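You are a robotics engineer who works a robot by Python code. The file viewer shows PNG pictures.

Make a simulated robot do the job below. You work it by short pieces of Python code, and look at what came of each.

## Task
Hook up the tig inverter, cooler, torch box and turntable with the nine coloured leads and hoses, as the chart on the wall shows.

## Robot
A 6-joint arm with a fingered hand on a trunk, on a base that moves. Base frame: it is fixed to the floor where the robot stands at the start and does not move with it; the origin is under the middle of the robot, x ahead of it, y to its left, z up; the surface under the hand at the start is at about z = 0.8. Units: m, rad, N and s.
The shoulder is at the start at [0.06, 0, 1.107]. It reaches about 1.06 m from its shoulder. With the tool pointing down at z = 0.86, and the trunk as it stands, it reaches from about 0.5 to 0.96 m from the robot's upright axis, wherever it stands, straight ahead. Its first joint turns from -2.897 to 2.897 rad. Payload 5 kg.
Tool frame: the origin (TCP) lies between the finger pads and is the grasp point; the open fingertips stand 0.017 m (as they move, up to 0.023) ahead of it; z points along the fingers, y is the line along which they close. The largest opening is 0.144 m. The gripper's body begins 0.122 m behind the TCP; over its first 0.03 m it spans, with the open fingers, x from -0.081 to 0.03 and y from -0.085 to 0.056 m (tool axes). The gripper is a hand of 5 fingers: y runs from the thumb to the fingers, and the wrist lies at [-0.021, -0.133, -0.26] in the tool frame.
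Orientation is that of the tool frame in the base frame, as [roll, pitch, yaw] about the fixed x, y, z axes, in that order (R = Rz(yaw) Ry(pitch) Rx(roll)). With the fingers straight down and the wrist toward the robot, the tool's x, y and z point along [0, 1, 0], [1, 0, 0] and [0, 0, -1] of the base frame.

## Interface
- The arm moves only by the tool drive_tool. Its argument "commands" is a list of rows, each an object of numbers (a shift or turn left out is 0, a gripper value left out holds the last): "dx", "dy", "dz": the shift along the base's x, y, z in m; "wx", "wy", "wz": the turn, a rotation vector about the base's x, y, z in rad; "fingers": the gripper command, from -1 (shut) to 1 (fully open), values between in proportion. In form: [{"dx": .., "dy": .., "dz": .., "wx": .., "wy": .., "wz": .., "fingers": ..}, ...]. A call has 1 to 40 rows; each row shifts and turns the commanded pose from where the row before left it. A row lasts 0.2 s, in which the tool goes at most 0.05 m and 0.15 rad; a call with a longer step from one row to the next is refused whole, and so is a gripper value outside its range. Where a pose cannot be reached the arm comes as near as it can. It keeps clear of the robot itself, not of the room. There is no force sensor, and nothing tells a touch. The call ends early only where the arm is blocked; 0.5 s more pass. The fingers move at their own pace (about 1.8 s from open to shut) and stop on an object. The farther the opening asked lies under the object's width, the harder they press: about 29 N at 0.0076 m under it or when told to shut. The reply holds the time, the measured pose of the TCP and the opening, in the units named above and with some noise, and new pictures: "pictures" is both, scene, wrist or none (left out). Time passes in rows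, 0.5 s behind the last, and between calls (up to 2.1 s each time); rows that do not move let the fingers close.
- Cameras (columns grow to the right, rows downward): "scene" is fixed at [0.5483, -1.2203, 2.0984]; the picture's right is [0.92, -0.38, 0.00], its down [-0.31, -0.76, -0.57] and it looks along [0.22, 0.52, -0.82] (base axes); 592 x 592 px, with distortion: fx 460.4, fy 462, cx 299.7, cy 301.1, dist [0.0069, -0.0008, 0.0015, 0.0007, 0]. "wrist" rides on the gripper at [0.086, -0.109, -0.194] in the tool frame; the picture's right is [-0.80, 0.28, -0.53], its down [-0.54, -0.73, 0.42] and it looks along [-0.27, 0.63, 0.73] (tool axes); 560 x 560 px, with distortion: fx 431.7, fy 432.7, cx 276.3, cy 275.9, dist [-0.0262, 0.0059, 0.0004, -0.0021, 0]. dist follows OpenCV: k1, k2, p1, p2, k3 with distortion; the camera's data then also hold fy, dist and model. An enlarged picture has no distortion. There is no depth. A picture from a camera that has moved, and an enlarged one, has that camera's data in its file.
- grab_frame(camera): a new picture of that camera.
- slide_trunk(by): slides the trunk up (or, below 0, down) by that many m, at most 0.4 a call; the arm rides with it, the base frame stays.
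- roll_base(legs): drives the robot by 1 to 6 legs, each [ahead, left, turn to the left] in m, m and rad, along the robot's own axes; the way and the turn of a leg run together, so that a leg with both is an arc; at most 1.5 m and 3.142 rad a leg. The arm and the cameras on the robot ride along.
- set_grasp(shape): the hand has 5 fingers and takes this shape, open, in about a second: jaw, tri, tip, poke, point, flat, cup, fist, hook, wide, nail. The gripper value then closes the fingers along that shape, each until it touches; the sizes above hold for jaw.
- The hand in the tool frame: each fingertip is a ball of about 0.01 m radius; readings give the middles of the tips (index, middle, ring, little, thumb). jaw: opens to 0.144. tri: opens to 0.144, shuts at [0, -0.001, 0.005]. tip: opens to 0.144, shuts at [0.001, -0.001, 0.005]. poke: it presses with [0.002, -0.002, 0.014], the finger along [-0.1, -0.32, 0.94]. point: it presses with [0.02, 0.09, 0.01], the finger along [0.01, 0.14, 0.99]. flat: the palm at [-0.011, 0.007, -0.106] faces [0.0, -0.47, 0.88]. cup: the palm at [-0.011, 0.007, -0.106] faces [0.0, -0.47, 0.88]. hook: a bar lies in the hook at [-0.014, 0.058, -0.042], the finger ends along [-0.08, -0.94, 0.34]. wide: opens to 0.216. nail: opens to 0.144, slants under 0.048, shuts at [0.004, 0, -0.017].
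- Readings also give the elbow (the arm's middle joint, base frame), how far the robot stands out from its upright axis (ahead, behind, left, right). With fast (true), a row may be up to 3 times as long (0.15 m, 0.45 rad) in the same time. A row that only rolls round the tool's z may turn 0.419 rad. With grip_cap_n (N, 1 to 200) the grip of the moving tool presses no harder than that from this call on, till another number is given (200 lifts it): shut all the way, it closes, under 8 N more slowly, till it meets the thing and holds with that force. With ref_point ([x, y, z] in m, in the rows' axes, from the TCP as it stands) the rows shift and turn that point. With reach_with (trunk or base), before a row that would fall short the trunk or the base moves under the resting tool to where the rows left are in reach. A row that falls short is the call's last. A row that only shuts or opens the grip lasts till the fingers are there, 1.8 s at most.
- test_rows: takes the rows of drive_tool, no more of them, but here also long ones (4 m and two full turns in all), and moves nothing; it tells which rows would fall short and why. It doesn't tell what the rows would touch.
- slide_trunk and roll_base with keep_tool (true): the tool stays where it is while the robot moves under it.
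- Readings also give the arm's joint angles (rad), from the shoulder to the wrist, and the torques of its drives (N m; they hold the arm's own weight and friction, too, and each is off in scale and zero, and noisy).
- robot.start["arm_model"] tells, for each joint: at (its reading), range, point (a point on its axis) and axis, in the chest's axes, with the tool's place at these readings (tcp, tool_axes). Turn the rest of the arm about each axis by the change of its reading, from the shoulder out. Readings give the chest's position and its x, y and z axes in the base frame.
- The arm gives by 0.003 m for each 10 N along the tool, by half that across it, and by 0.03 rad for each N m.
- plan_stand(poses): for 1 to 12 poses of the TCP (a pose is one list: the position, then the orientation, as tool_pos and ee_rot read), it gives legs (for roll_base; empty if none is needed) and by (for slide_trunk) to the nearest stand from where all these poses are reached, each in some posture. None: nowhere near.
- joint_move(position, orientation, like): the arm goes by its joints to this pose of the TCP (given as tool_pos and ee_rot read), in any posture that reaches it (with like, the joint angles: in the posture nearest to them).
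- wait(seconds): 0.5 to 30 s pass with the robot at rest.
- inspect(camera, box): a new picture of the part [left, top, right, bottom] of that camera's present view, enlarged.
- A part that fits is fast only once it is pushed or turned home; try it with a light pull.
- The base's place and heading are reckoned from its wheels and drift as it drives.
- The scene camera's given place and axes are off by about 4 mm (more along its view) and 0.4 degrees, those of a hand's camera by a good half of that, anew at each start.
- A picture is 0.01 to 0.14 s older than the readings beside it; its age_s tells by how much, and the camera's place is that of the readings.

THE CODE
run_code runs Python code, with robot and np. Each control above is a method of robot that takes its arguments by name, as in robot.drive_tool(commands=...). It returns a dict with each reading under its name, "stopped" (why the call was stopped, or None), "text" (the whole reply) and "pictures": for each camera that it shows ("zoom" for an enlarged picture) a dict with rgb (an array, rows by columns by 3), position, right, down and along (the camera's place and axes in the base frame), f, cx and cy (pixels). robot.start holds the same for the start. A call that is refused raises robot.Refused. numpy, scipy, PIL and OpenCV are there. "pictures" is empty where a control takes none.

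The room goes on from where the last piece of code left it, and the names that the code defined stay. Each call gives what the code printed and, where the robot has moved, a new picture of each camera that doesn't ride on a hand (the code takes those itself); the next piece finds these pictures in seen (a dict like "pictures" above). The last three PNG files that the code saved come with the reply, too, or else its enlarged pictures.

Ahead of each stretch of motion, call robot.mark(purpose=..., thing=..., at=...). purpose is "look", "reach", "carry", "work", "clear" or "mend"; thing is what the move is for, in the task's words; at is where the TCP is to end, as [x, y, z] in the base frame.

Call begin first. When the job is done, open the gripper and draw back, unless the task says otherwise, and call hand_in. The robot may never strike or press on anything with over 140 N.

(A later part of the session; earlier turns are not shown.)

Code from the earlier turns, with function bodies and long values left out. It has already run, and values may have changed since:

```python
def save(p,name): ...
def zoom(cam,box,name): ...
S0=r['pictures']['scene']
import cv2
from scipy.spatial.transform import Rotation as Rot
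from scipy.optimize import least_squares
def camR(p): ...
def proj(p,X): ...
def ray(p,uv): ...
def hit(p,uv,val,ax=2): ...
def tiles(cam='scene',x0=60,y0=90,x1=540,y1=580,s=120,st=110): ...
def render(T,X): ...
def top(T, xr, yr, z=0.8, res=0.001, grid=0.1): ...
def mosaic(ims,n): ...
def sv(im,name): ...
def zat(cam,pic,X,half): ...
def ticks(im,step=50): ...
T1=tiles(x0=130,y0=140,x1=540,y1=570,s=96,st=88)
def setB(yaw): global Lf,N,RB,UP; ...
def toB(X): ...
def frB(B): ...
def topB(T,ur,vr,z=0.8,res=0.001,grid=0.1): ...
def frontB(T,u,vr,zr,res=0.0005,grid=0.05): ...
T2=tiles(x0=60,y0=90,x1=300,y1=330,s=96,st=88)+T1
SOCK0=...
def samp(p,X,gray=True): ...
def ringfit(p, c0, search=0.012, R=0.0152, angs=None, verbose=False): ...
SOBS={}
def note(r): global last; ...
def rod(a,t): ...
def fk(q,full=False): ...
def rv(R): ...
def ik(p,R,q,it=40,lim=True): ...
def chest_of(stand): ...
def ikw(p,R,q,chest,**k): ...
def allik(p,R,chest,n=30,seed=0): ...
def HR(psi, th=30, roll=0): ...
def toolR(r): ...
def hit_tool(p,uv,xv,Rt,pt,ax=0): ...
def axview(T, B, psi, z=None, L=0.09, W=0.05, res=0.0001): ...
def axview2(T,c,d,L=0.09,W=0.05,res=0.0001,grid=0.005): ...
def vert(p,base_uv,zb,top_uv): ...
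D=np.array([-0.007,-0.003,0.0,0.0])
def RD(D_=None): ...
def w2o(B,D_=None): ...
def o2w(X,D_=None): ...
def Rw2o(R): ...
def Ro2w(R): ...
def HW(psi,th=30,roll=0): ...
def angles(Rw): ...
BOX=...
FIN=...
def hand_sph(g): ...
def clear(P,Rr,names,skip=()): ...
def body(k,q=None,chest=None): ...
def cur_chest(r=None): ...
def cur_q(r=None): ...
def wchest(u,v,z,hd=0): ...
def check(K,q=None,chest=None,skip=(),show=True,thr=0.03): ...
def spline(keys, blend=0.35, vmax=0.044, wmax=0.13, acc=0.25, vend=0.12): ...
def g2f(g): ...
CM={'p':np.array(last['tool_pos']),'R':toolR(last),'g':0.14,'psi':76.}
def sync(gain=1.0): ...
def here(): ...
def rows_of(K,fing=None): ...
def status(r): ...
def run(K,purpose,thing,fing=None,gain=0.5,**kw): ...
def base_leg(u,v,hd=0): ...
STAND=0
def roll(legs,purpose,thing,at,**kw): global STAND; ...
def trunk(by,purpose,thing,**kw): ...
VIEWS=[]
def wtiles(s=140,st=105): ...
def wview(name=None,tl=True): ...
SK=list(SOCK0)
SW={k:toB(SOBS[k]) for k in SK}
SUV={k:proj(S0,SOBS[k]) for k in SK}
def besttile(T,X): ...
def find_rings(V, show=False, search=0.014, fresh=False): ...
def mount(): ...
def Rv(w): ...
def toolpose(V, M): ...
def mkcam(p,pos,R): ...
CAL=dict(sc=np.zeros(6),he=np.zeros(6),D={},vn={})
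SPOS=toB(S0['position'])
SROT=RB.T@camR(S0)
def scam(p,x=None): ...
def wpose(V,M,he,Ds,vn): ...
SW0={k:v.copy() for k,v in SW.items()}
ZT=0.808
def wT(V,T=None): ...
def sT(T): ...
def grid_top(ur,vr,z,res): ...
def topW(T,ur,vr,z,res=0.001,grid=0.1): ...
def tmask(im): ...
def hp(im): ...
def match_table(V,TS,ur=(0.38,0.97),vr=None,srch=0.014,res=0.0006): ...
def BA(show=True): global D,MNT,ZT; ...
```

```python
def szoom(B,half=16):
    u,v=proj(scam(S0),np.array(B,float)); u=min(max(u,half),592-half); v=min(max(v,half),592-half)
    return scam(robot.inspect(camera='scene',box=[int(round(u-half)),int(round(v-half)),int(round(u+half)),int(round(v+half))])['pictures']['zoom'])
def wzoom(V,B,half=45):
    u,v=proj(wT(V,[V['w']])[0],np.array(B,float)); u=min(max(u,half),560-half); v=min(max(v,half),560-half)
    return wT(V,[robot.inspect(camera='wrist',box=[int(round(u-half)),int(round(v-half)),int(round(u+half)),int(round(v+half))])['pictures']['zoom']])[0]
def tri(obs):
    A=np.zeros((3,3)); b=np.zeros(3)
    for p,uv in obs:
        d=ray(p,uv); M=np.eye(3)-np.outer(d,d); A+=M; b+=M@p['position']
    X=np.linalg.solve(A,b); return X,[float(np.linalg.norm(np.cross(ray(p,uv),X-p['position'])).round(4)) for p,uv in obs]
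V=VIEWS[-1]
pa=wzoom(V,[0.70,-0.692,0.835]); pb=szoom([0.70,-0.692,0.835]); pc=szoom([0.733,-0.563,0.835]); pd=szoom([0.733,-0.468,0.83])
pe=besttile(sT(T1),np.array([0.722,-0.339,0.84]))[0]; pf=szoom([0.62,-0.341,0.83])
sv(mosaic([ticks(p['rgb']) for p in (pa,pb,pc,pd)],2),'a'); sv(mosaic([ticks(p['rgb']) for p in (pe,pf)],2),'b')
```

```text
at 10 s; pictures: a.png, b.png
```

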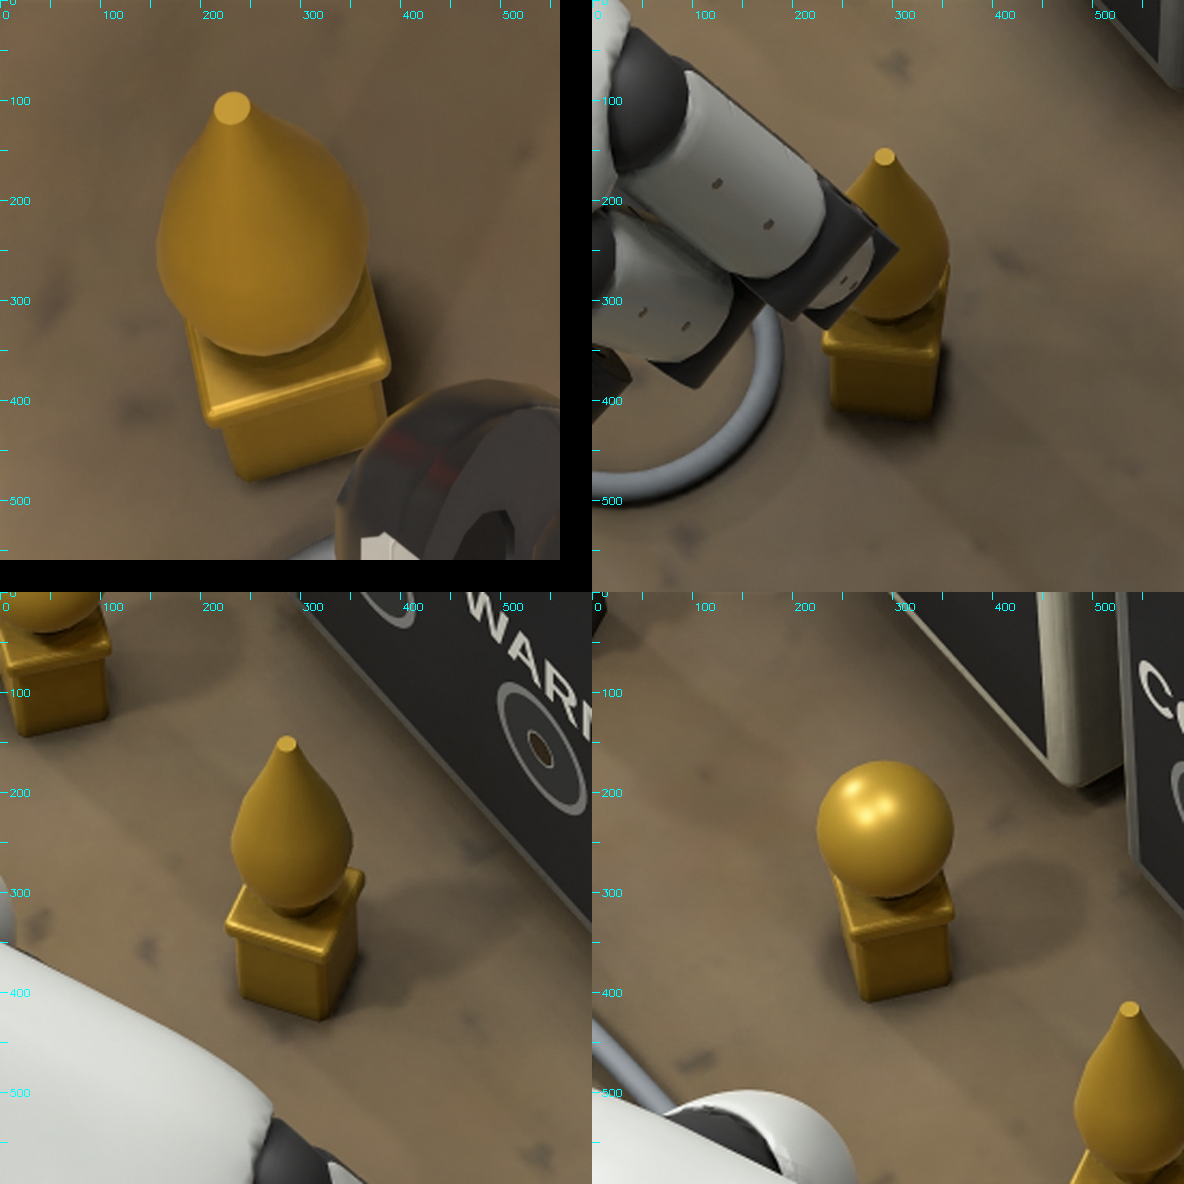

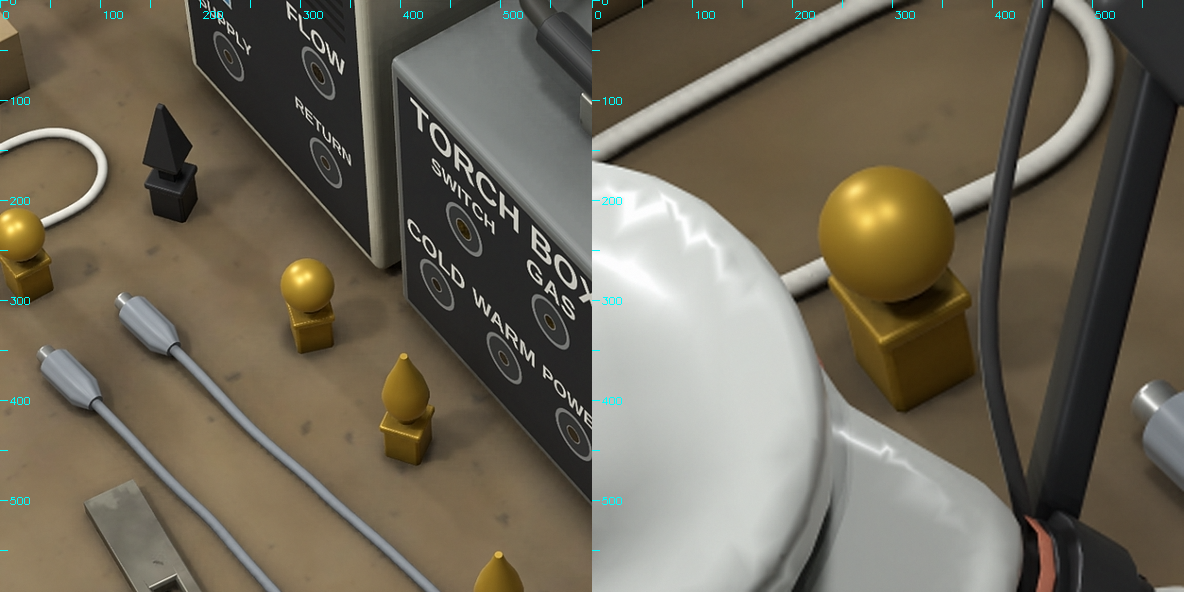

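```python
X4,e=tri([(pa,(231.5,107.5)),(pb,(292,156))]); print('F4 tip',X4,e)
def on_axis(p,uv,ax):
    d=ray(p,uv); o=p['position']; t=np.dot((ax-o)[:2],d[:2])/np.dot(d[:2],d[:2]); return o+t*d
print('F4 widest',on_axis(pa,(263,243),X4), 'width',212/pa['f']*np.dot(X4-[0,0,0.03]-pa['position'],pa['along']))
X3=hit(pc,(286.5,152),X4[2]); print('F3',X3,on_axis(pc,(292,250),X3))
def sq(p,a,b,z):
    A=hit(p,a,z);B=hit(p,b,z); e=B-A; n=np.array([-e[1],e[0],0]); n*=np.sign(np.dot(n,A-p['position'])); return (A+B)/2+n/2,np.linalg.norm(e).round(4),np.degrees(np.arctan2(e[1],e[0])).round(0)%90
for n,p,a,b in [('F4',pb,(240,415),(343,421)),('F3',pc,(241,408),(327,430)),('F2',pd,(272,411),(360,393)),('F1',pe,(153,215),(182,221)),('F5',pf,(309,413),(383,373))]: print(n,sq(p,a,b,ZT))
c2=sq(pd,(272,411),(360,393),ZT)[0]; B2=on_axis(pd,(293,237),c2); print('F2 ball',B2,137/pd['f']*np.dot(B2-pd['position'],pd['along']))
c5=sq(pf,(309,413),(383,373),ZT)[0]; print('F5 ball',on_axis(pf,(295,233),c5))
c1=sq(pe,(153,215),(182,221),ZT)[0]; print('F1 tip',on_axis(pe,(160.5,104),c1),on_axis(pe,(167,155),c1))
sv(topW(sT(T1),(0.76,1.0),(-1.1,-0.2),1.0705,res=0.0007,grid=0.05),'a')
```

```text
F4 tip [ 0.7    -0.6903  0.885 ] [0.0, 0.0]
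F4 widest [ 0.7    -0.6902  0.8486] width 0.0255901939203788
F3 [ 0.7328 -0.5613  0.885 ] [ 0.7329 -0.5614  0.8501]
F4 (array([ 0.7   , -0.6907,  0.8014]), np.float64(0.0213), np.float64(50.0))
F3 (array([ 0.7323, -0.5618,  0.8014]), np.float64(0.0195), np.float64(37.0))
F2 (array([ 0.7327, -0.4677,  0.8014]), np.float64(0.02), np.float64(68.0))
F1 (array([ 0.72  , -0.3407,  0.8014]), np.float64(0.0178), np.float64(39.0))
F5 (array([ 0.6225, -0.3419,  0.8014]), np.float64(0.0193), np.float64(0.0))
F2 ball [ 0.7326 -0.4676  0.8486] 0.02974711476956478
F5 ball [ 0.6227 -0.342   0.8489]
F1 tip [ 0.722  -0.3417  0.8909] [ 0.7213 -0.3413  0.8473]
at 10 s; pictures: a.png
```

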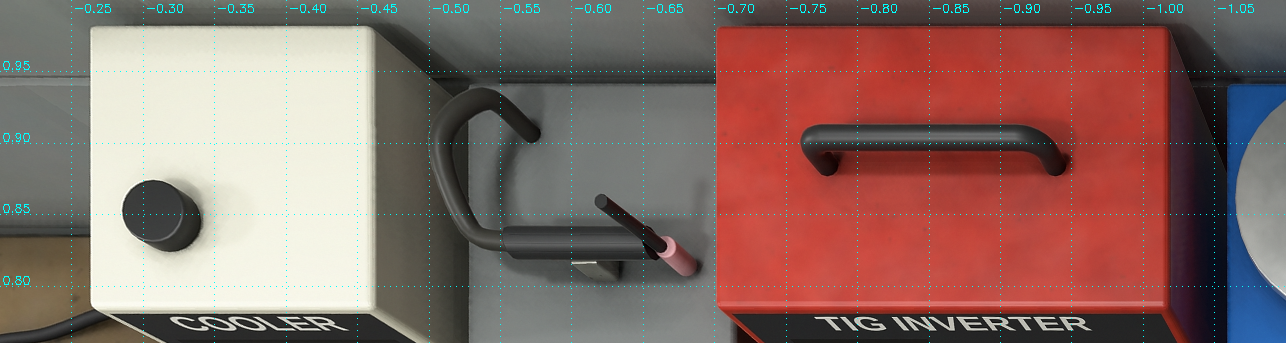

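```python
FIN0={'F4':([0.700,-0.6903],50),'F3':([0.7328,-0.5613],37),'F2':([0.7327,-0.4677],68),'F1':([0.7215,-0.3413],39),'F5':([0.6226,-0.342],0)}
for k,(c,a) in FIN0.items(): FIN[k][:3]=[c[0],c[1],ZT]
FIN['F3'][3]=FIN['F4'][3]=0.084; FIN['F2'][3]=FIN['F5'][3]=0.063; FIN['F1'][3]=0.09
def frontW(T,u,vr,zr,res=0.0005,grid=0.01):
    zs=np.arange(zr[1],zr[0],-res); vs=np.arange(vr[1],vr[0],-res)
    im=render(T,np.stack(np.broadcast_arrays(np.array(u),vs[None,:],zs[:,None]),-1)).copy()
    if grid:
        for g in np.arange(np.ceil(zr[0]/grid)*grid,zr[1],grid):
            v=int(round((zr[1]-g)/res)); cv2.putText(im,'%.3f'%g,(2,v-2),0,0.4,(0,255,255),1); im[v:v+1,::6]=(0,255,255)
        for g in np.arange(np.ceil(vr[0]/grid/2)*grid*2,vr[1],grid*2):
            uu=int(round((vr[1]-g)/res)); cv2.putText(im,'%.2f'%g,(uu+2,12),0,0.4,(0,255,255),1); im[::6,uu:uu+1]=(0,255,255)
    return im
ims=[frontW(T,0.785,(-0.82,-0.69),(1.04,1.09),res=0.0002) for T in (sT(T1),wT(VIEWS[2]),wT(VIEWS[3]))]+[frontW(wT(VIEWS[3]),0.785,(-0.82,-0.69),(0.79,0.84),res=0.0002)]
ims+=[topW(T,(0.86,0.91),(-0.84,-0.71),1.066,res=0.0002,grid=0.01) for T in (sT(T1),wT(VIEWS[2]))]
sv(mosaic(ims,2),'a')
```

```text
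at 10 s; pictures: a.png
```

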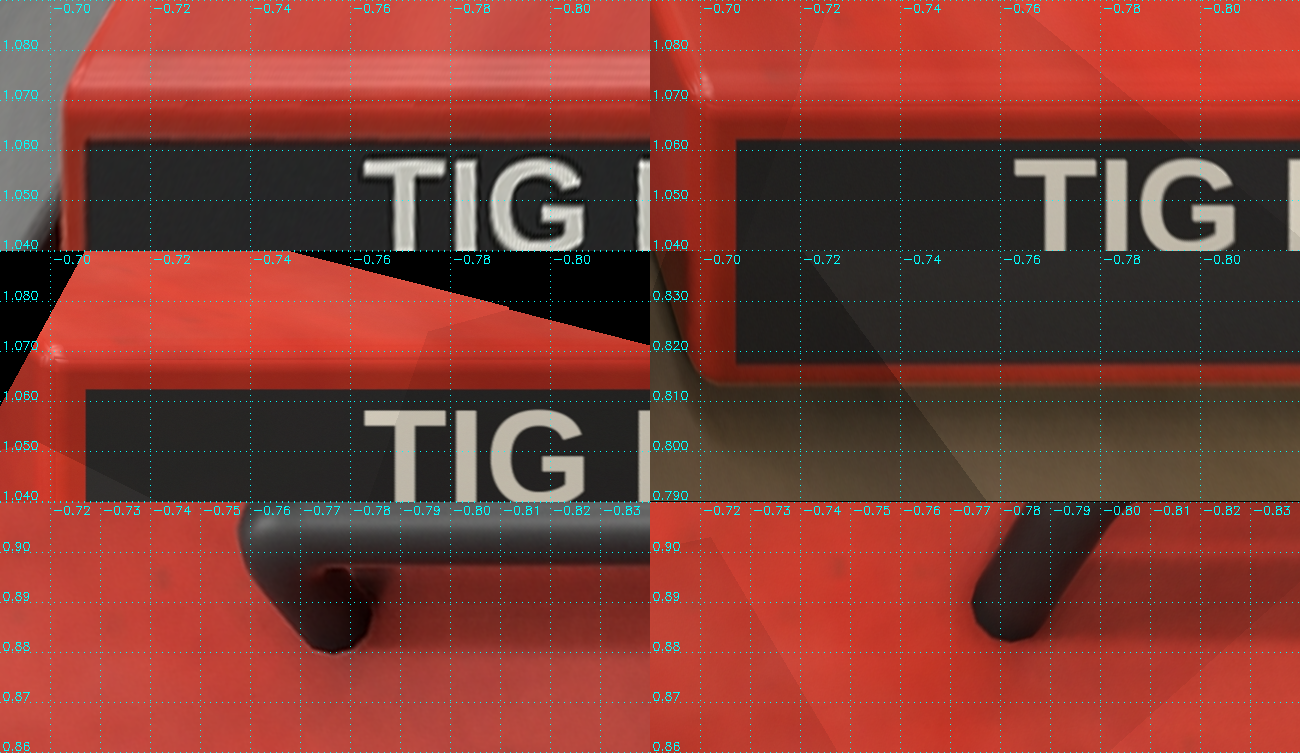

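```python
BOX.update({'bench':[0.379,0.985,-1.28,2.5,0.75,ZT],'cooler':[0.785,0.985,-0.462,-0.262,0.8,1.07],'cap':[0.825,0.868,-0.341,-0.297,1.07,1.09],'tbox':[0.785,0.985,-0.68,-0.48,0.8,1.01],'torch':[0.82,0.96,-0.66,-0.49,1.0,1.11],
'inv':[0.785,0.985,-1.018,-0.699,0.8,1.07],'handle':[0.877,0.896,-0.948,-0.77,1.07,1.118],'turn':[0.785,0.985,-1.245,-1.045,0.8,1.04]})
for k in ['rack','pk1','pk2','pk3','rack2','pk4','pk5','pk6','post1','post2','jig','rail']:
    b=BOX[k]; b[0]+=0.004; b[1]+=0.004; b[2]-=0.003; b[3]-=0.003; b[5]+=0.002
G=np.array([0.001,0,0.0045])
def key(P,psi,th,roll,g,*rest): return list(np.array(P,float)-HW(psi,th,roll)@G)+[psi,th,roll,g]+list(rest)
def pinchpt(): k=here(); return np.array(k[:3])+HW(*k[3:6])@G
def go(keys,purpose,thing,skip=(),fing=None,dry=False,minc=0.002,gain=0.5,spl={},**kw):
    K=spline([here()]+keys,**spl); Q,E,b=check(K,skip=skip)
    bad=[n for n,x in b.items() if x[0]<minc]
    if dry: return K
    if E.max()>0.001 or bad: raise RuntimeError('check failed %s'%bad)
    return run(K,purpose,thing,fing=fing,gain=gain,**kw)
def grip(thing,cap=200,purpose='reach'):
    robot.mark(purpose=purpose,thing=thing,at=[round(float(x),3) for x in CM['p']])
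    r=note(robot.drive_tool(commands=[{'fingers':-1}],grip_cap_n=cap)); CM['g']=r['finger_gap']; status(r); print('   tips',r['fingertips'][0],r['fingertips'][4]); return r
def release(g,thing):
    robot.mark(purpose='clear',thing=thing,at=[round(float(x),3) for x in CM['p']])
    r=note(robot.drive_tool(commands=[{'fingers':round(g2f(g),4)}])); CM['g']=g; status(r); return r
def both(B,name='a',hs=20,hw=70):
    V=wview(tl=False); a=wzoom(V,B,hw); b=szoom(B,hs); sv(mosaic([a['rgb'],b['rgb']],2),name); return V,a,b
c=FIN0['F4'][0]
go([key([c[0]-0.008,c[1],0.885],12,32,0,0.055),key([c[0],c[1],0.846],12,32,0,0.052,0.02)],'reach','finial in front of the sockets',skip=['F4'])
print(last['fingertips'][0],last['fingertips'][4])
V,a,b=both([c[0],c[1],0.846])
```

```text
rows 6 ikerr 0.0000@0 dqmax 0.11 qmin [ 0.09 -0.18  2.17 -1.42  0.57  1.9 ] qmax [ 0.1   0.1   2.2  -1.07  0.69  2.39] qend [ 0.09  0.1   2.18 -1.42  0.57  2.39]
   near: 
t 12.7 stopped None tcp [ 0.6964 -0.6927  0.8484] ang [11.9 31.8 -0. ] gap 0.0543 q [ 0.09  0.1   2.17 -1.42  0.57  2.37] tq [  0.51 -19.68 -16.03  -1.39  -0.08  -0.11] chest [ 0.046 -0.556  0.948]
   err mm [-0.5 -1.7 -0.9] deg [-0.06  0.19 -0.13]
[0.0002, 0.0366, 0.0051] [0.0, -0.0375, 0.0038]
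at 13 s; pictures: scene, a.png
```

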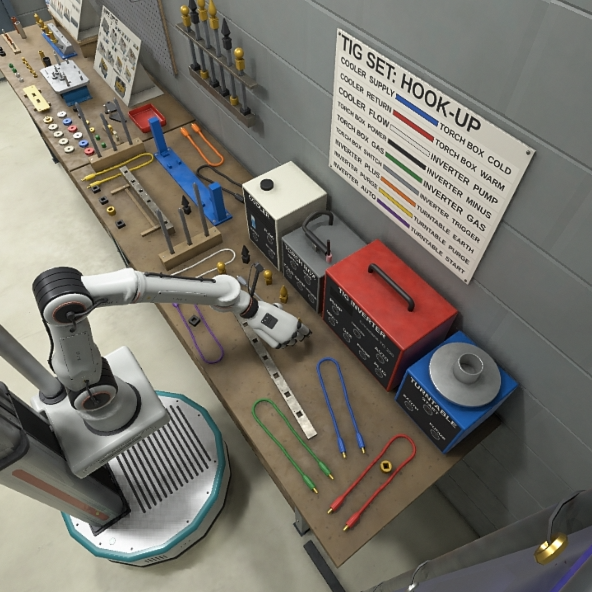

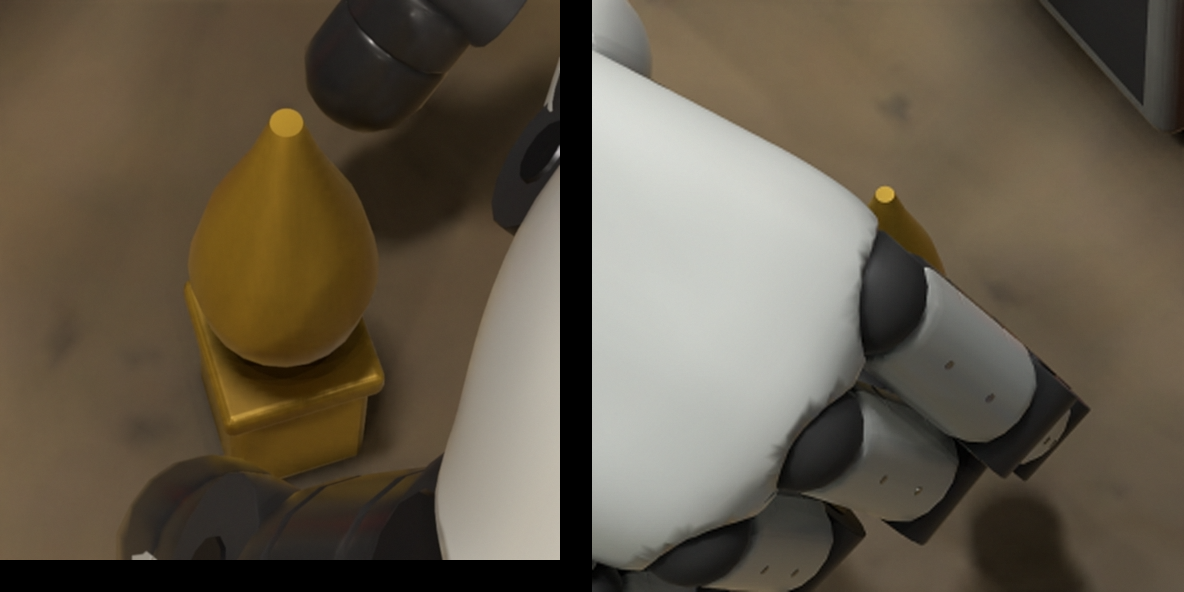

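```python
def tcam(p):   # wrist picture with its place in the tool frame
    return mkcam(p,MNT[0]+CAL['he'][:3],Rv(CAL['he'][3:])@MNT[1])
def circ(im,p,X,r,col=(0,255,255)):
    X=np.array(X,float); d=X-p['position']; d/=np.linalg.norm(d); a=np.cross(d,[0.3,0.5,0.8]); a/=np.linalg.norm(a); b=np.cross(d,a); t=np.linspace(0,2*np.pi,50)[:,None]
    for u,v in proj(p,X+r*(np.cos(t)*a+np.sin(t)*b)): cv2.circle(im,(int(round(u)),int(round(v))),1,col,-1)
pz=robot.inspect(camera='wrist',box=[160,270,360,470])['pictures']['zoom']; im=np.array(pz['rgb']); 
for i in (0,4): circ(im,tcam(pz),last['fingertips'][i],0.01)
pw=wT(V,[pz])[0]; circ(im,pw,[c[0],c[1],0.885],0.002,(255,0,0)); circ(im,pw,[c[0],c[1],0.848],0.0128,(255,0,0)); circ(im,tcam(pz),G,0.001,(0,255,0))
sv(cv2.resize(im,None,fx=1.6,fy=1.6),'a'); print(tri([(a,(286,123)),(b,(292,194))]), pinchpt())
```

```text
(array([ 0.6995, -0.6907,  0.8856]), [0.0001, 0.0001]) [ 0.6998 -0.6912  0.8456]
at 13 s; pictures: a.png
```

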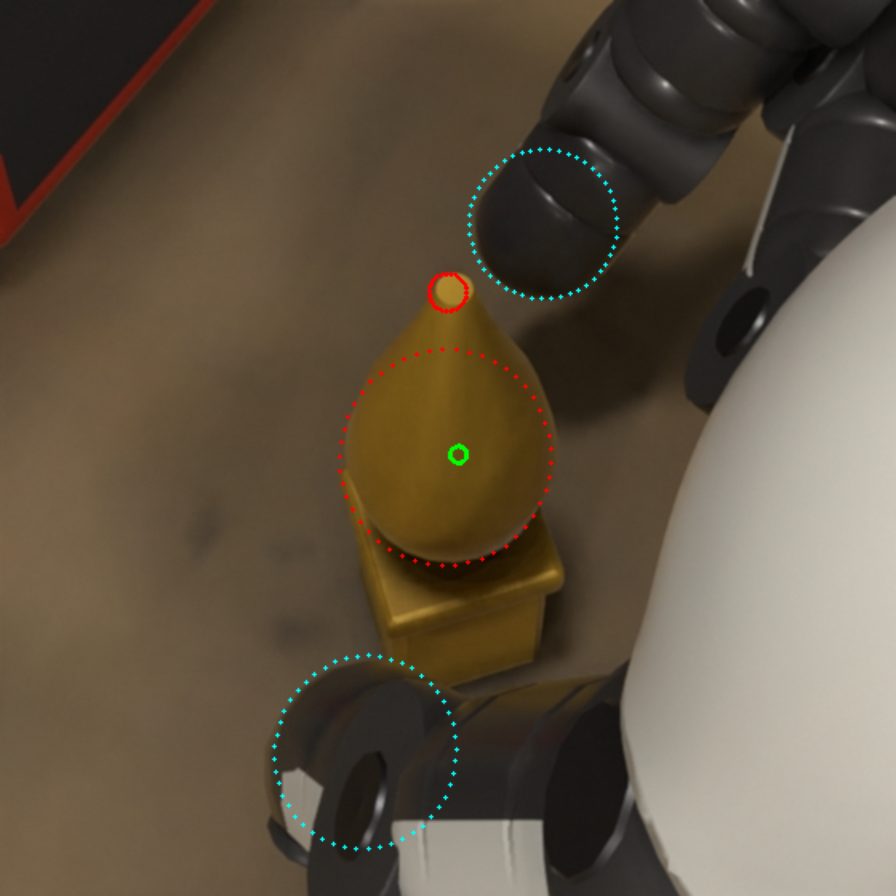

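```python
TH='finial in front of the sockets'
find_rings(V,fresh=True)
grip(TH,cap=9)
V,a,b=both([c[0],c[1],0.846],'a')
ZTOP=1.070
PARK={'F4':[0.826,-0.925],'F3':[0.826,-0.825],'F2':[0.826,-0.728],'F1':[0.82,-0.415],'F5':[0.885,-0.415]}
hg=pinchpt()[2]-ZT; pk=PARK['F4']; g=CM['g']; print('hg',hg)
go([key([c[0]-0.003,c[1],0.93],12,32,0,g),key([0.73,-0.84,1.155],12,32,0,g),key([pk[0],pk[1],1.15],12,32,0,g),key([pk[0],pk[1],ZTOP+hg+0.008],12,32,0,g,0.02)],'carry',TH,skip=['F4'],fing='hold')
V,a,b=both([pk[0],pk[1],1.11],'b')
```

```text
t 15.0 stopped None tcp [ 0.6965 -0.6932  0.8485] ang [11.9 31.8 -0. ] gap 0.0188 q [ 0.09  0.1   2.17 -1.41  0.57  2.37] tq [  0.07 -19.46 -15.54  -1.47  -0.02  -0.06] chest [ 0.046 -0.556  0.948]
   tips [0.0008, 0.0203, 0.0053] [0.0003, -0.0203, 0.0041]
hg 0.04413522137402803
rows 15 ikerr 0.0000@0 dqmax 0.19 qmin [ 0.09 -0.05  0.88 -1.42  0.57  0.83] qmax [ 0.47  0.49  2.18 -0.55  1.15  2.38] qend [ 0.47  0.48  0.96 -0.55  1.06  0.87]
   near: 
t 19.0 stopped None tcp [ 0.8213 -0.9245  1.1257] ang [12.  32.  -0.3] gap 0.0196 q [ 0.47  0.48  0.96 -0.55  1.06  0.87] tq [ -0.54 -30.19 -18.41  -1.01  -2.43  -0.03] chest [ 0.047 -0.555  0.949]
   err mm [-1.5  1.2  0.3] deg [-0.31 -0.09  0.02]
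at 19 s; pictures: scene, a.png, b.png
```

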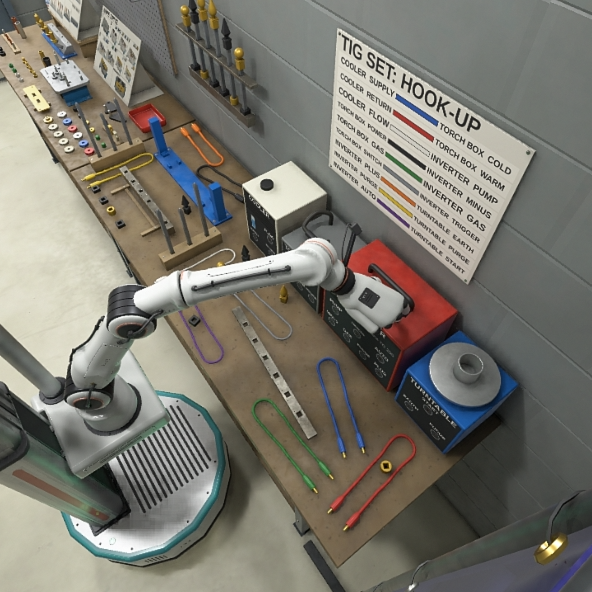

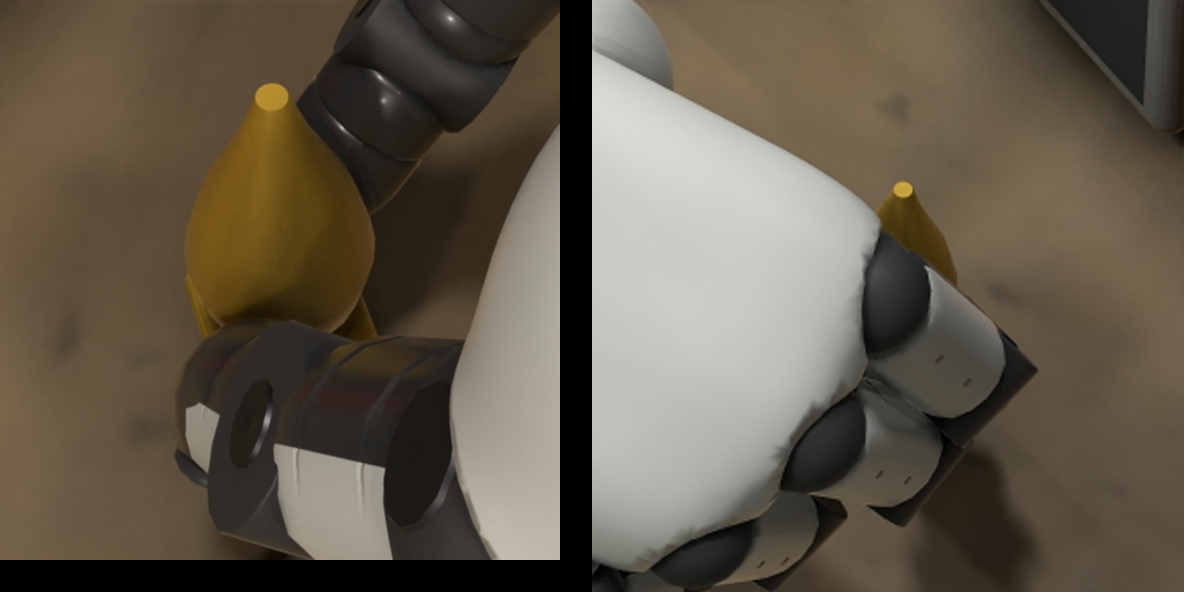

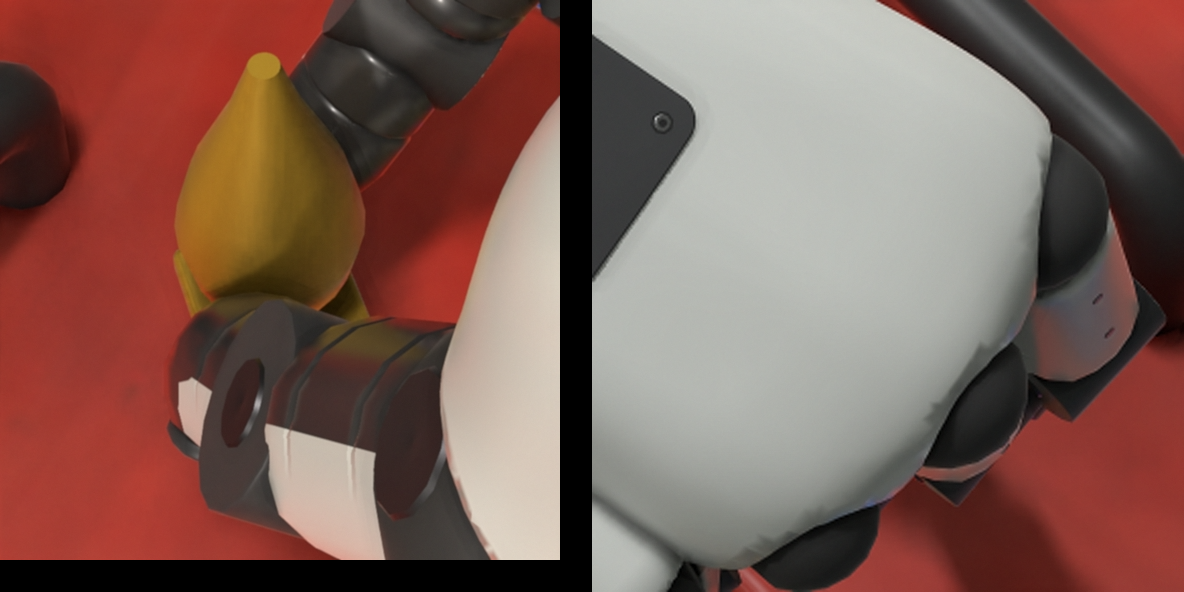

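```python
go([key([pk[0],pk[1],ZTOP+hg-0.0003],12,32,0,g,0.005)],'carry',TH,skip=['F4'],fing='hold')
release(0.052,TH)
V,a,b=both([pk[0],pk[1],1.11],'a')
```

```text
rows 2 ikerr 0.0000@0 dqmax 0.01 qmin [ 0.47  0.47  0.98 -0.55  1.03  0.88] qmax [ 0.47  0.47  1.   -0.54  1.05  0.89] qend [ 0.47  0.47  1.   -0.54  1.03  0.89]
   near: 
t 19.8 stopped None tcp [ 0.8228 -0.9278  1.1169] ang [12.1 31.9 -0.3] gap 0.0196 q [ 0.47  0.48  0.98 -0.55  1.04  0.89] tq [ -0.23 -30.42 -19.25  -0.92  -2.47   0.  ] chest [ 0.047 -0.556  0.949]
   err mm [-0.1 -2.1 -0.2] deg [-0.3   0.08  0.05]
t 21.7 stopped None tcp [ 0.8227 -0.9277  1.1171] ang [12.1 31.9 -0.3] gap 0.0516 q [ 0.47  0.48  0.98 -0.55  1.04  0.89] tq [  0.17 -30.08 -18.39  -0.94  -2.4   -0.09] chest [ 0.047 -0.555  0.949]
at 22 s; pictures: scene, a.png
```

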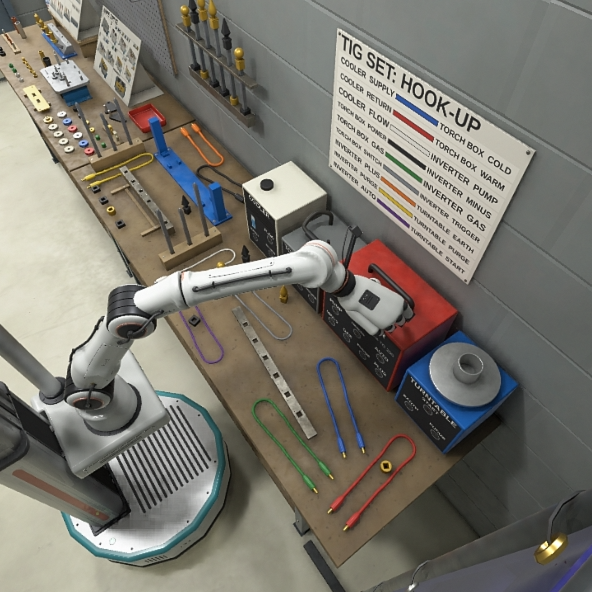

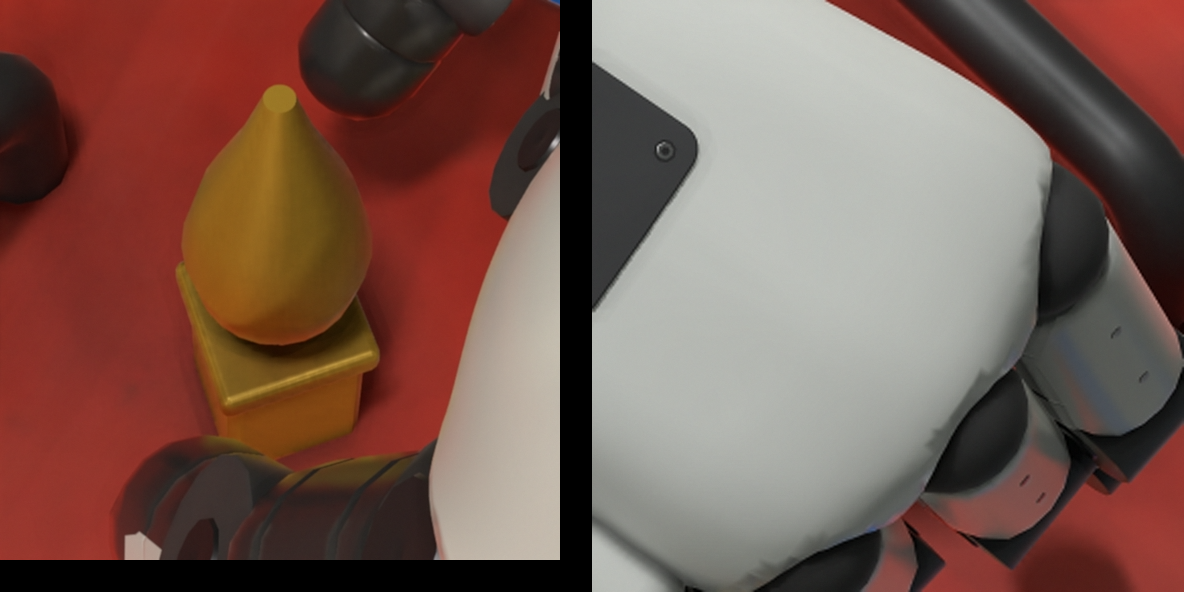

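```python
FIN['F4'][:3]=[pk[0],pk[1]-0.002,ZTOP]
def away(d=0.06,up=0.03,g=None):
    k=here(); ps=np.radians(k[3]); return [k[0]-d*np.cos(ps),k[1]-d*np.sin(ps),k[2]+up,k[3],k[4],k[5],k[6] if g is None else g]
c=FIN0['F3'][0]
go([away(0.07,0.025),key([0.69,-0.62,1.0],12,32,0,0.052),key([c[0]-0.012,c[1]-0.002,0.89],12,32,0,0.052),key([c[0],c[1],0.848],12,32,0,0.052,0.015)],'reach',TH,skip=['F3'])
V,a,b=both([c[0],c[1],0.846],'a'); print(find_rings(V,fresh=True).keys(),pinchpt())
```

```text
rows 18 ikerr 0.0000@4 dqmax 0.16 qmin [-0.21 -0.1   1.   -1.38  0.83  0.85] qmax [ 0.52  0.47  2.05 -0.48  1.03  2.4 ] qend [-0.21  0.2   2.05 -1.38  0.83  2.4 ]
   near: F4 0.010(itip@0)
t 26.3 stopped None tcp [ 0.7307 -0.5622  0.8513] ang [12.  31.9  0.1] gap 0.0519 q [-0.2   0.2   2.04 -1.36  0.83  2.38] tq [  0.47 -20.6  -15.82  -1.8   -0.09  -0.08] chest [ 0.046 -0.556  0.947]
   err mm [ 1.1 -0.2  0. ] deg [0.09 0.17 0.01]
dict_keys(['t_cold', 't_warm', 't_power', 't_switch', 't_gas', 'i_minus', 'i_gas', 'i_purge', 'i_plus', 'i_pump', 'u_earth']) [ 0.7333 -0.5614  0.848 ]
at 26 s; pictures: scene, a.png
```

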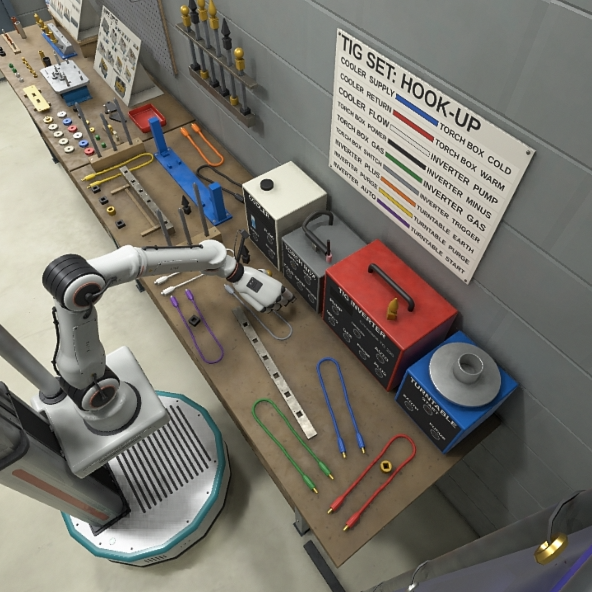

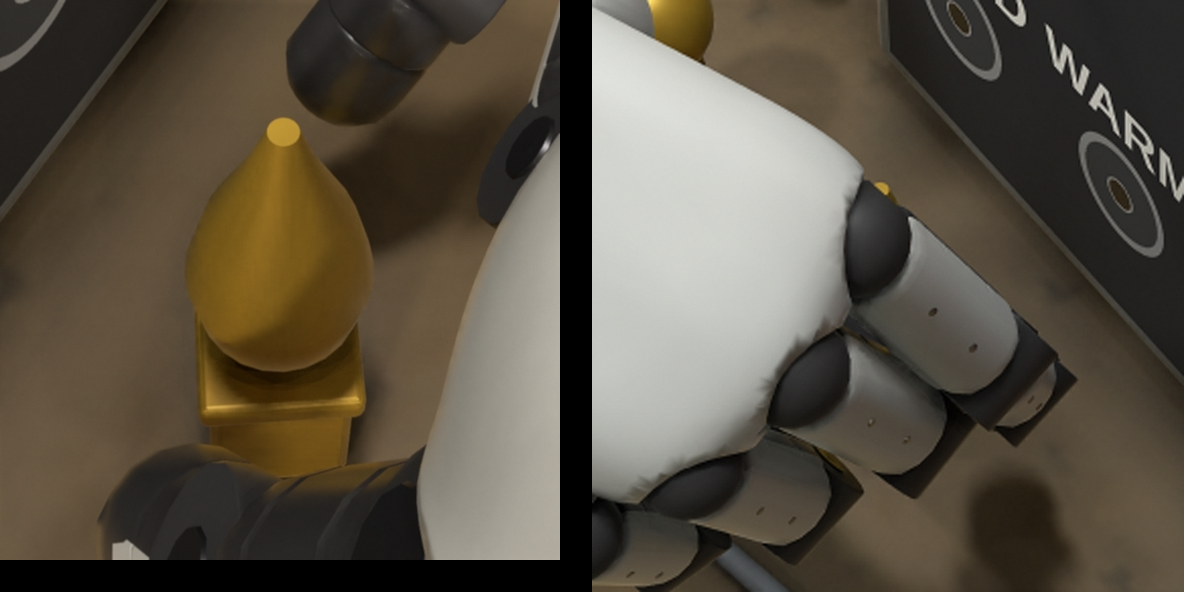

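```python
def park(n,via,psi=12,th=32,roll=0,name='b'):
    c=pinchpt(); grip(TH,cap=9); hg=c[2]-ZT; pk=PARK[n]; g=CM['g']; k=here()
    if g<0.006: raise RuntimeError('missed')
    go([key([c[0]-0.005,c[1],0.93],*k[3:6],g)]+[key(v,psi,th,roll,g) for v in via]+[key([pk[0],pk[1],1.15],psi,th,roll,g),key([pk[0],pk[1],ZTOP+hg+0.008],psi,th,roll,g,0.02,0),key([pk[0],pk[1],ZTOP+hg-0.0003],psi,th,roll,g,0.006)],'carry',TH,skip=[n],fing='hold')
    FIN[n][:3]=[pk[0],pk[1],ZTOP]
    return both([pk[0],pk[1],1.11],name)
V,a,b=park('F3',[[0.73,-0.72,1.155]])
```

```text
t 28.4 stopped None tcp [ 0.731  -0.5626  0.8511] ang [12.  31.9  0.1] gap 0.0222 q [-0.2   0.2   2.04 -1.37  0.83  2.38] tq [  0.15 -21.37 -15.74  -1.94   0.05  -0.08] chest [ 0.046 -0.556  0.947]
   tips [0.0012, 0.0192, 0.0063] [-0.0001, -0.0226, 0.0036]
rows 16 ikerr 0.0000@0 dqmax 0.14 qmin [-0.21 -0.03  1.08 -1.37  0.83  1.04] qmax [ 0.31  0.35  2.04 -0.7   1.13  2.39] qend [ 0.31  0.34  1.17 -0.7   1.04  1.1 ]
   near: F4 0.023(mPIP@16)
t 31.9 stopped None tcp [ 0.8229 -0.8267  1.1207] ang [12.1 31.9  0.1] gap 0.0215 q [ 0.31  0.34  1.16 -0.69  1.05  1.09] tq [ -0.4  -26.23 -17.55  -1.31  -2.09  -0.11] chest [ 0.045 -0.557  0.948]
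   err mm [ 0.  -1.1  1.1] deg [0.11 0.11 0.07]
at 32 s; pictures: scene, b.png
```

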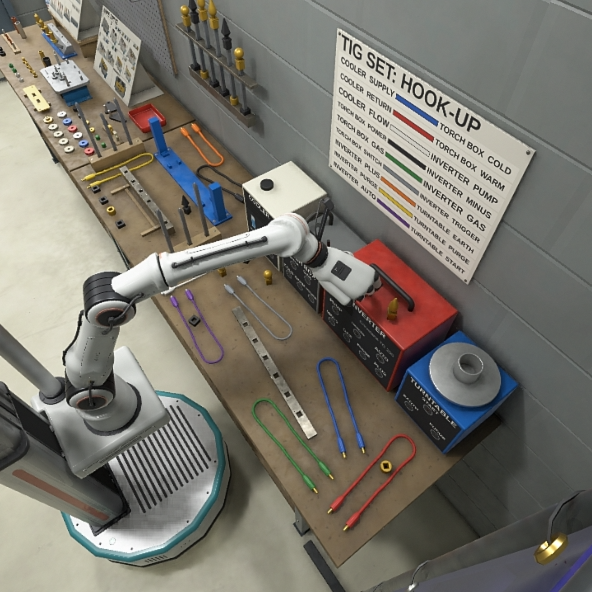

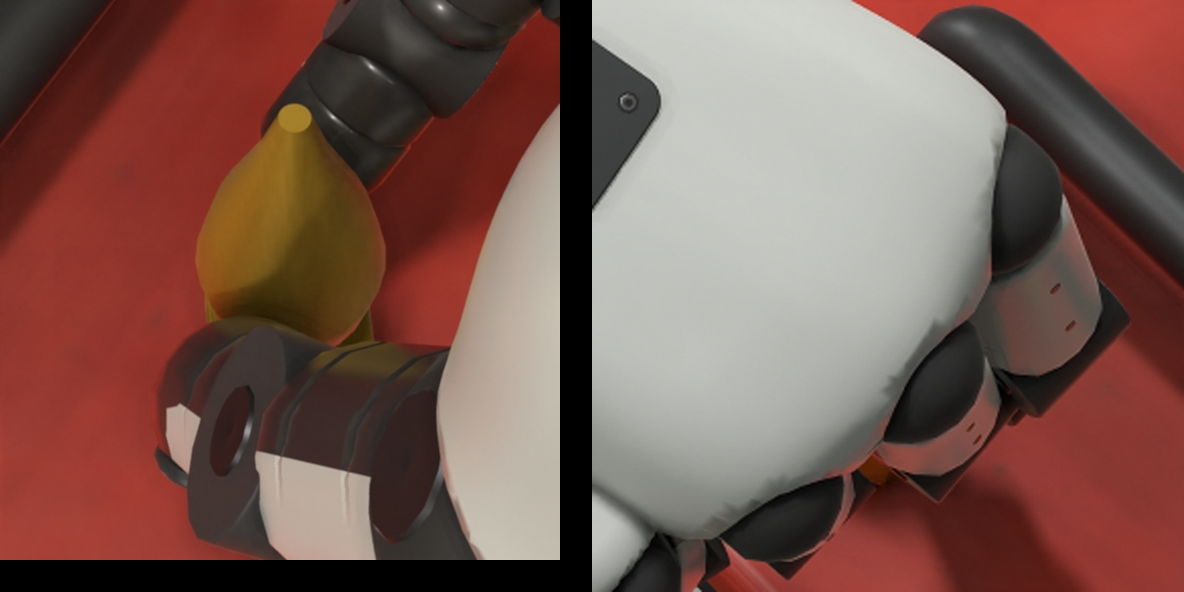

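```python
release(0.055,TH)
c=FIN0['F2'][0]
go([away(0.07,0.025),key([0.69,-0.53,1.0],12,32,0,0.055),key([c[0]-0.012,c[1]-0.002,0.885],12,32,0,0.055),key([c[0],c[1],0.848],12,32,0,0.055,0.015)],'reach',TH,skip=['F2'])
V,a,b=both([c[0],c[1],0.846],'a'); print(find_rings(V,fresh=True).keys(),pinchpt())
```

```text
t 34.2 stopped None tcp [ 0.8227 -0.8258  1.1201] ang [12.  31.9  0.1] gap 0.0555 q [ 0.31  0.34  1.17 -0.69  1.05  1.1 ] tq [ -0.14 -27.57 -18.35  -1.38  -2.34  -0.11] chest [ 0.045 -0.557  0.948]
rows 18 ikerr 0.0000@8 dqmax 0.13 qmin [-0.41 -0.08  1.17 -1.35  0.97  1.07] qmax [ 0.35  0.34  1.97 -0.65  1.12  2.41] qend [-0.4   0.27  1.95 -1.35  1.01  2.41]
   near: F3 0.012(ttip@0), F4 0.022(mPIP@0)
t 38.8 stopped None tcp [ 0.7284 -0.4673  0.8519] ang [12.  31.9  0.1] gap 0.0555 q [-0.4   0.26  1.96 -1.35  1.    2.4 ] tq [ -0.01 -21.83 -15.3   -2.     0.02  -0.14] chest [ 0.045 -0.554  0.948]
   err mm [-1.1  1.1  0.6] deg [0.11 0.11 0.01]
dict_keys(['c_return', 'c_flow', 't_cold', 't_warm', 't_power', 't_switch', 't_gas', 'i_minus', 'i_gas', 'i_purge', 'i_plus']) [ 0.7321 -0.4672  0.8483]
at 39 s; pictures: scene, a.png
```

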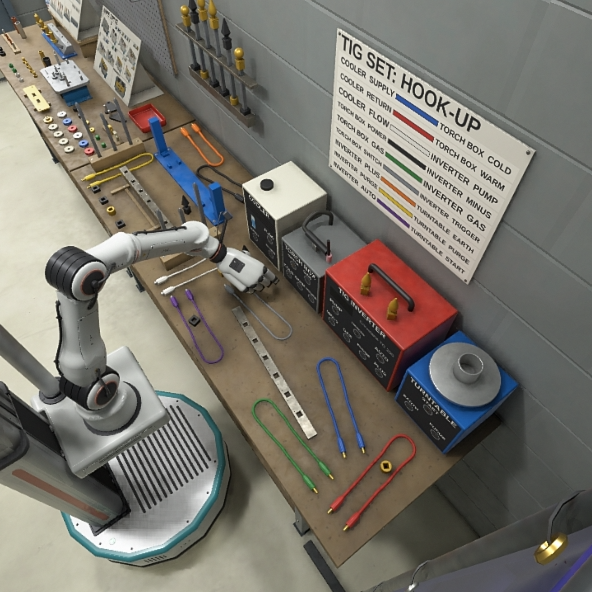

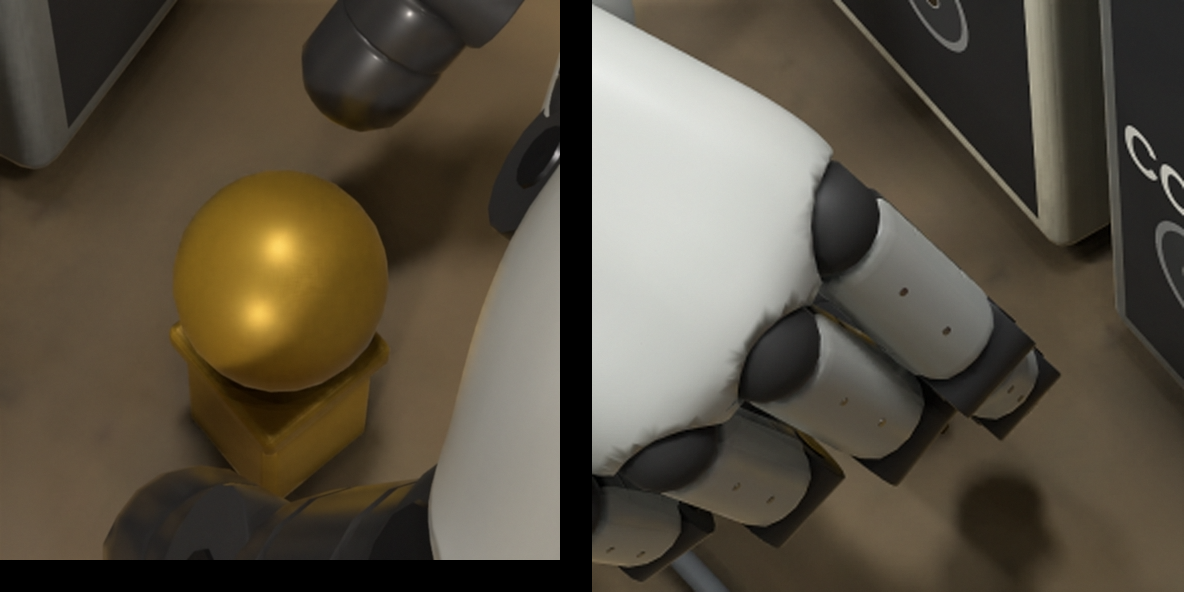

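```python
V,a,b=park('F2',[[0.73,-0.62,1.155]])
ch=cur_chest(); q=np.array([-0.4,0.26,1.96,-1.35,1.0,2.4])
for nm,psi,th,ro in [('F5',30,32,0),('F5',40,32,0),('F5',45,25,0),('F5',35,32,15),('F5',90,30,0),('F1',39,32,0),('F1',39,25,0)]:
    c=FIN0[nm][0]; print(nm,psi,th,ro); check([np.array(key([c[0],c[1],0.848],psi,th,ro,0.055))],q,ch,skip=[nm],thr=0.05)
```

```text
t 40.7 stopped None tcp [ 0.7277 -0.4672  0.8513] ang [12.  31.9  0. ] gap 0.0251 q [-0.4   0.26  1.96 -1.35  1.    2.4 ] tq [ -0.22 -22.14 -15.23  -2.05   0.06  -0.09] chest [ 0.045 -0.554  0.948]
   tips [0.0011, 0.019, 0.0055] [-0.0006, -0.0271, 0.0032]
rows 16 ikerr 0.0000@11 dqmax 0.12 qmin [-0.4  -0.02  1.18 -1.35  1.    1.21] qmax [ 0.14  0.28  1.96 -0.84  1.25  2.41] qend [ 0.14  0.27  1.27 -0.85  1.11  1.28]
   near: F3 0.018(mPIP@16)
t 44.4 stopped None tcp [ 0.8222 -0.7298  1.1194] ang [11.9 32.   0.1] gap 0.0248 q [ 0.14  0.27  1.26 -0.84  1.12  1.28] tq [ -0.26 -23.18 -16.4   -1.51  -1.66  -0.26] chest [ 0.047 -0.556  0.949]
   err mm [-0.7 -1.1 -0.5] deg [ 0.08 -0.01 -0.13]
F5 30 32 0
rows 0 ikerr 0.0000@0 dqmax 0.00 qmin [-0.68  0.07  2.21 -1.4   0.95  2.48] qmax [-0.68  0.07  2.21 -1.4   0.95  2.48] qend [-0.68  0.07  2.21 -1.4   0.95  2.48]
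   near: pk1 0.035(cam@0), pk2 0.043(cam@0)
F5 40 32 0
rows 0 ikerr 0.0000@0 dqmax 0.00 qmin [-0.61  0.01  2.28 -1.43  0.74  2.45] qmax [-0.61  0.01  2.28 -1.43  0.74  2.45] qend [-0.61  0.01  2.28 -1.43  0.74  2.45]
   near: pk1 0.047(cam@0)
F5 45 25 0
rows 0 ikerr 0.0000@0 dqmax 0.00 qmin [-0.58  0.02  2.22 -1.26  0.74  2.13] qmax [-0.58  0.02  2.22 -1.26  0.74  2.13] qend [-0.58  0.02  2.22 -1.26  0.74  2.13]
   near: pk1 0.041(cam@0), pk2 0.048(cam@0)
F5 35 32 15
rows 0 ikerr 0.0000@0 dqmax 0.00 qmin [-0.49 -0.    2.22 -0.93  0.62  2.14] qmax [-0.49 -0.    2.22 -0.93  0.62  2.14] qend [-0.49 -0.    2.22 -0.93  0.62  2.14]
   near: bench 0.043(rPIP@0)
F5 90 30 0
rows 0 ikerr 0.0000@0 dqmax 0.00 qmin [-0.16  0.03  2.24 -1.81 -0.37  2.48] qmax [-0.16  0.03  2.24 -1.81 -0.37  2.48] qend [-0.16  0.03  2.24 -1.81 -0.37  2.48]
   near: F1 0.031(mPIP@0)
F1 39 32 0
rows 0 ikerr 0.0000@0 dqmax 0.00 qmin [-0.49  0.22  2.02 -1.37  0.68  2.34] qmax [-0.49  0.22  2.02 -1.37  0.68  2.34] qend [-0.49  0.22  2.02 -1.37  0.68  2.34]
   near: cooler 0.030(itip@0), F5 0.037(tPP@0), pk3 0.046(cam@0)
F1 39 25 0
rows 0 ikerr 0.0000@0 dqmax 0.00 qmin [-0.5   0.26  1.91 -1.21  0.8   2.05] qmax [-0.5   0.26  1.91 -1.21  0.8   2.05] qend [-0.5   0.26  1.91 -1.21  0.8   2.05]
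   near: pk3 0.028(cam@0), cooler 0.030(itip@0), F5 0.043(tPP@0)
at 44 s; pictures: scene, b.png
```

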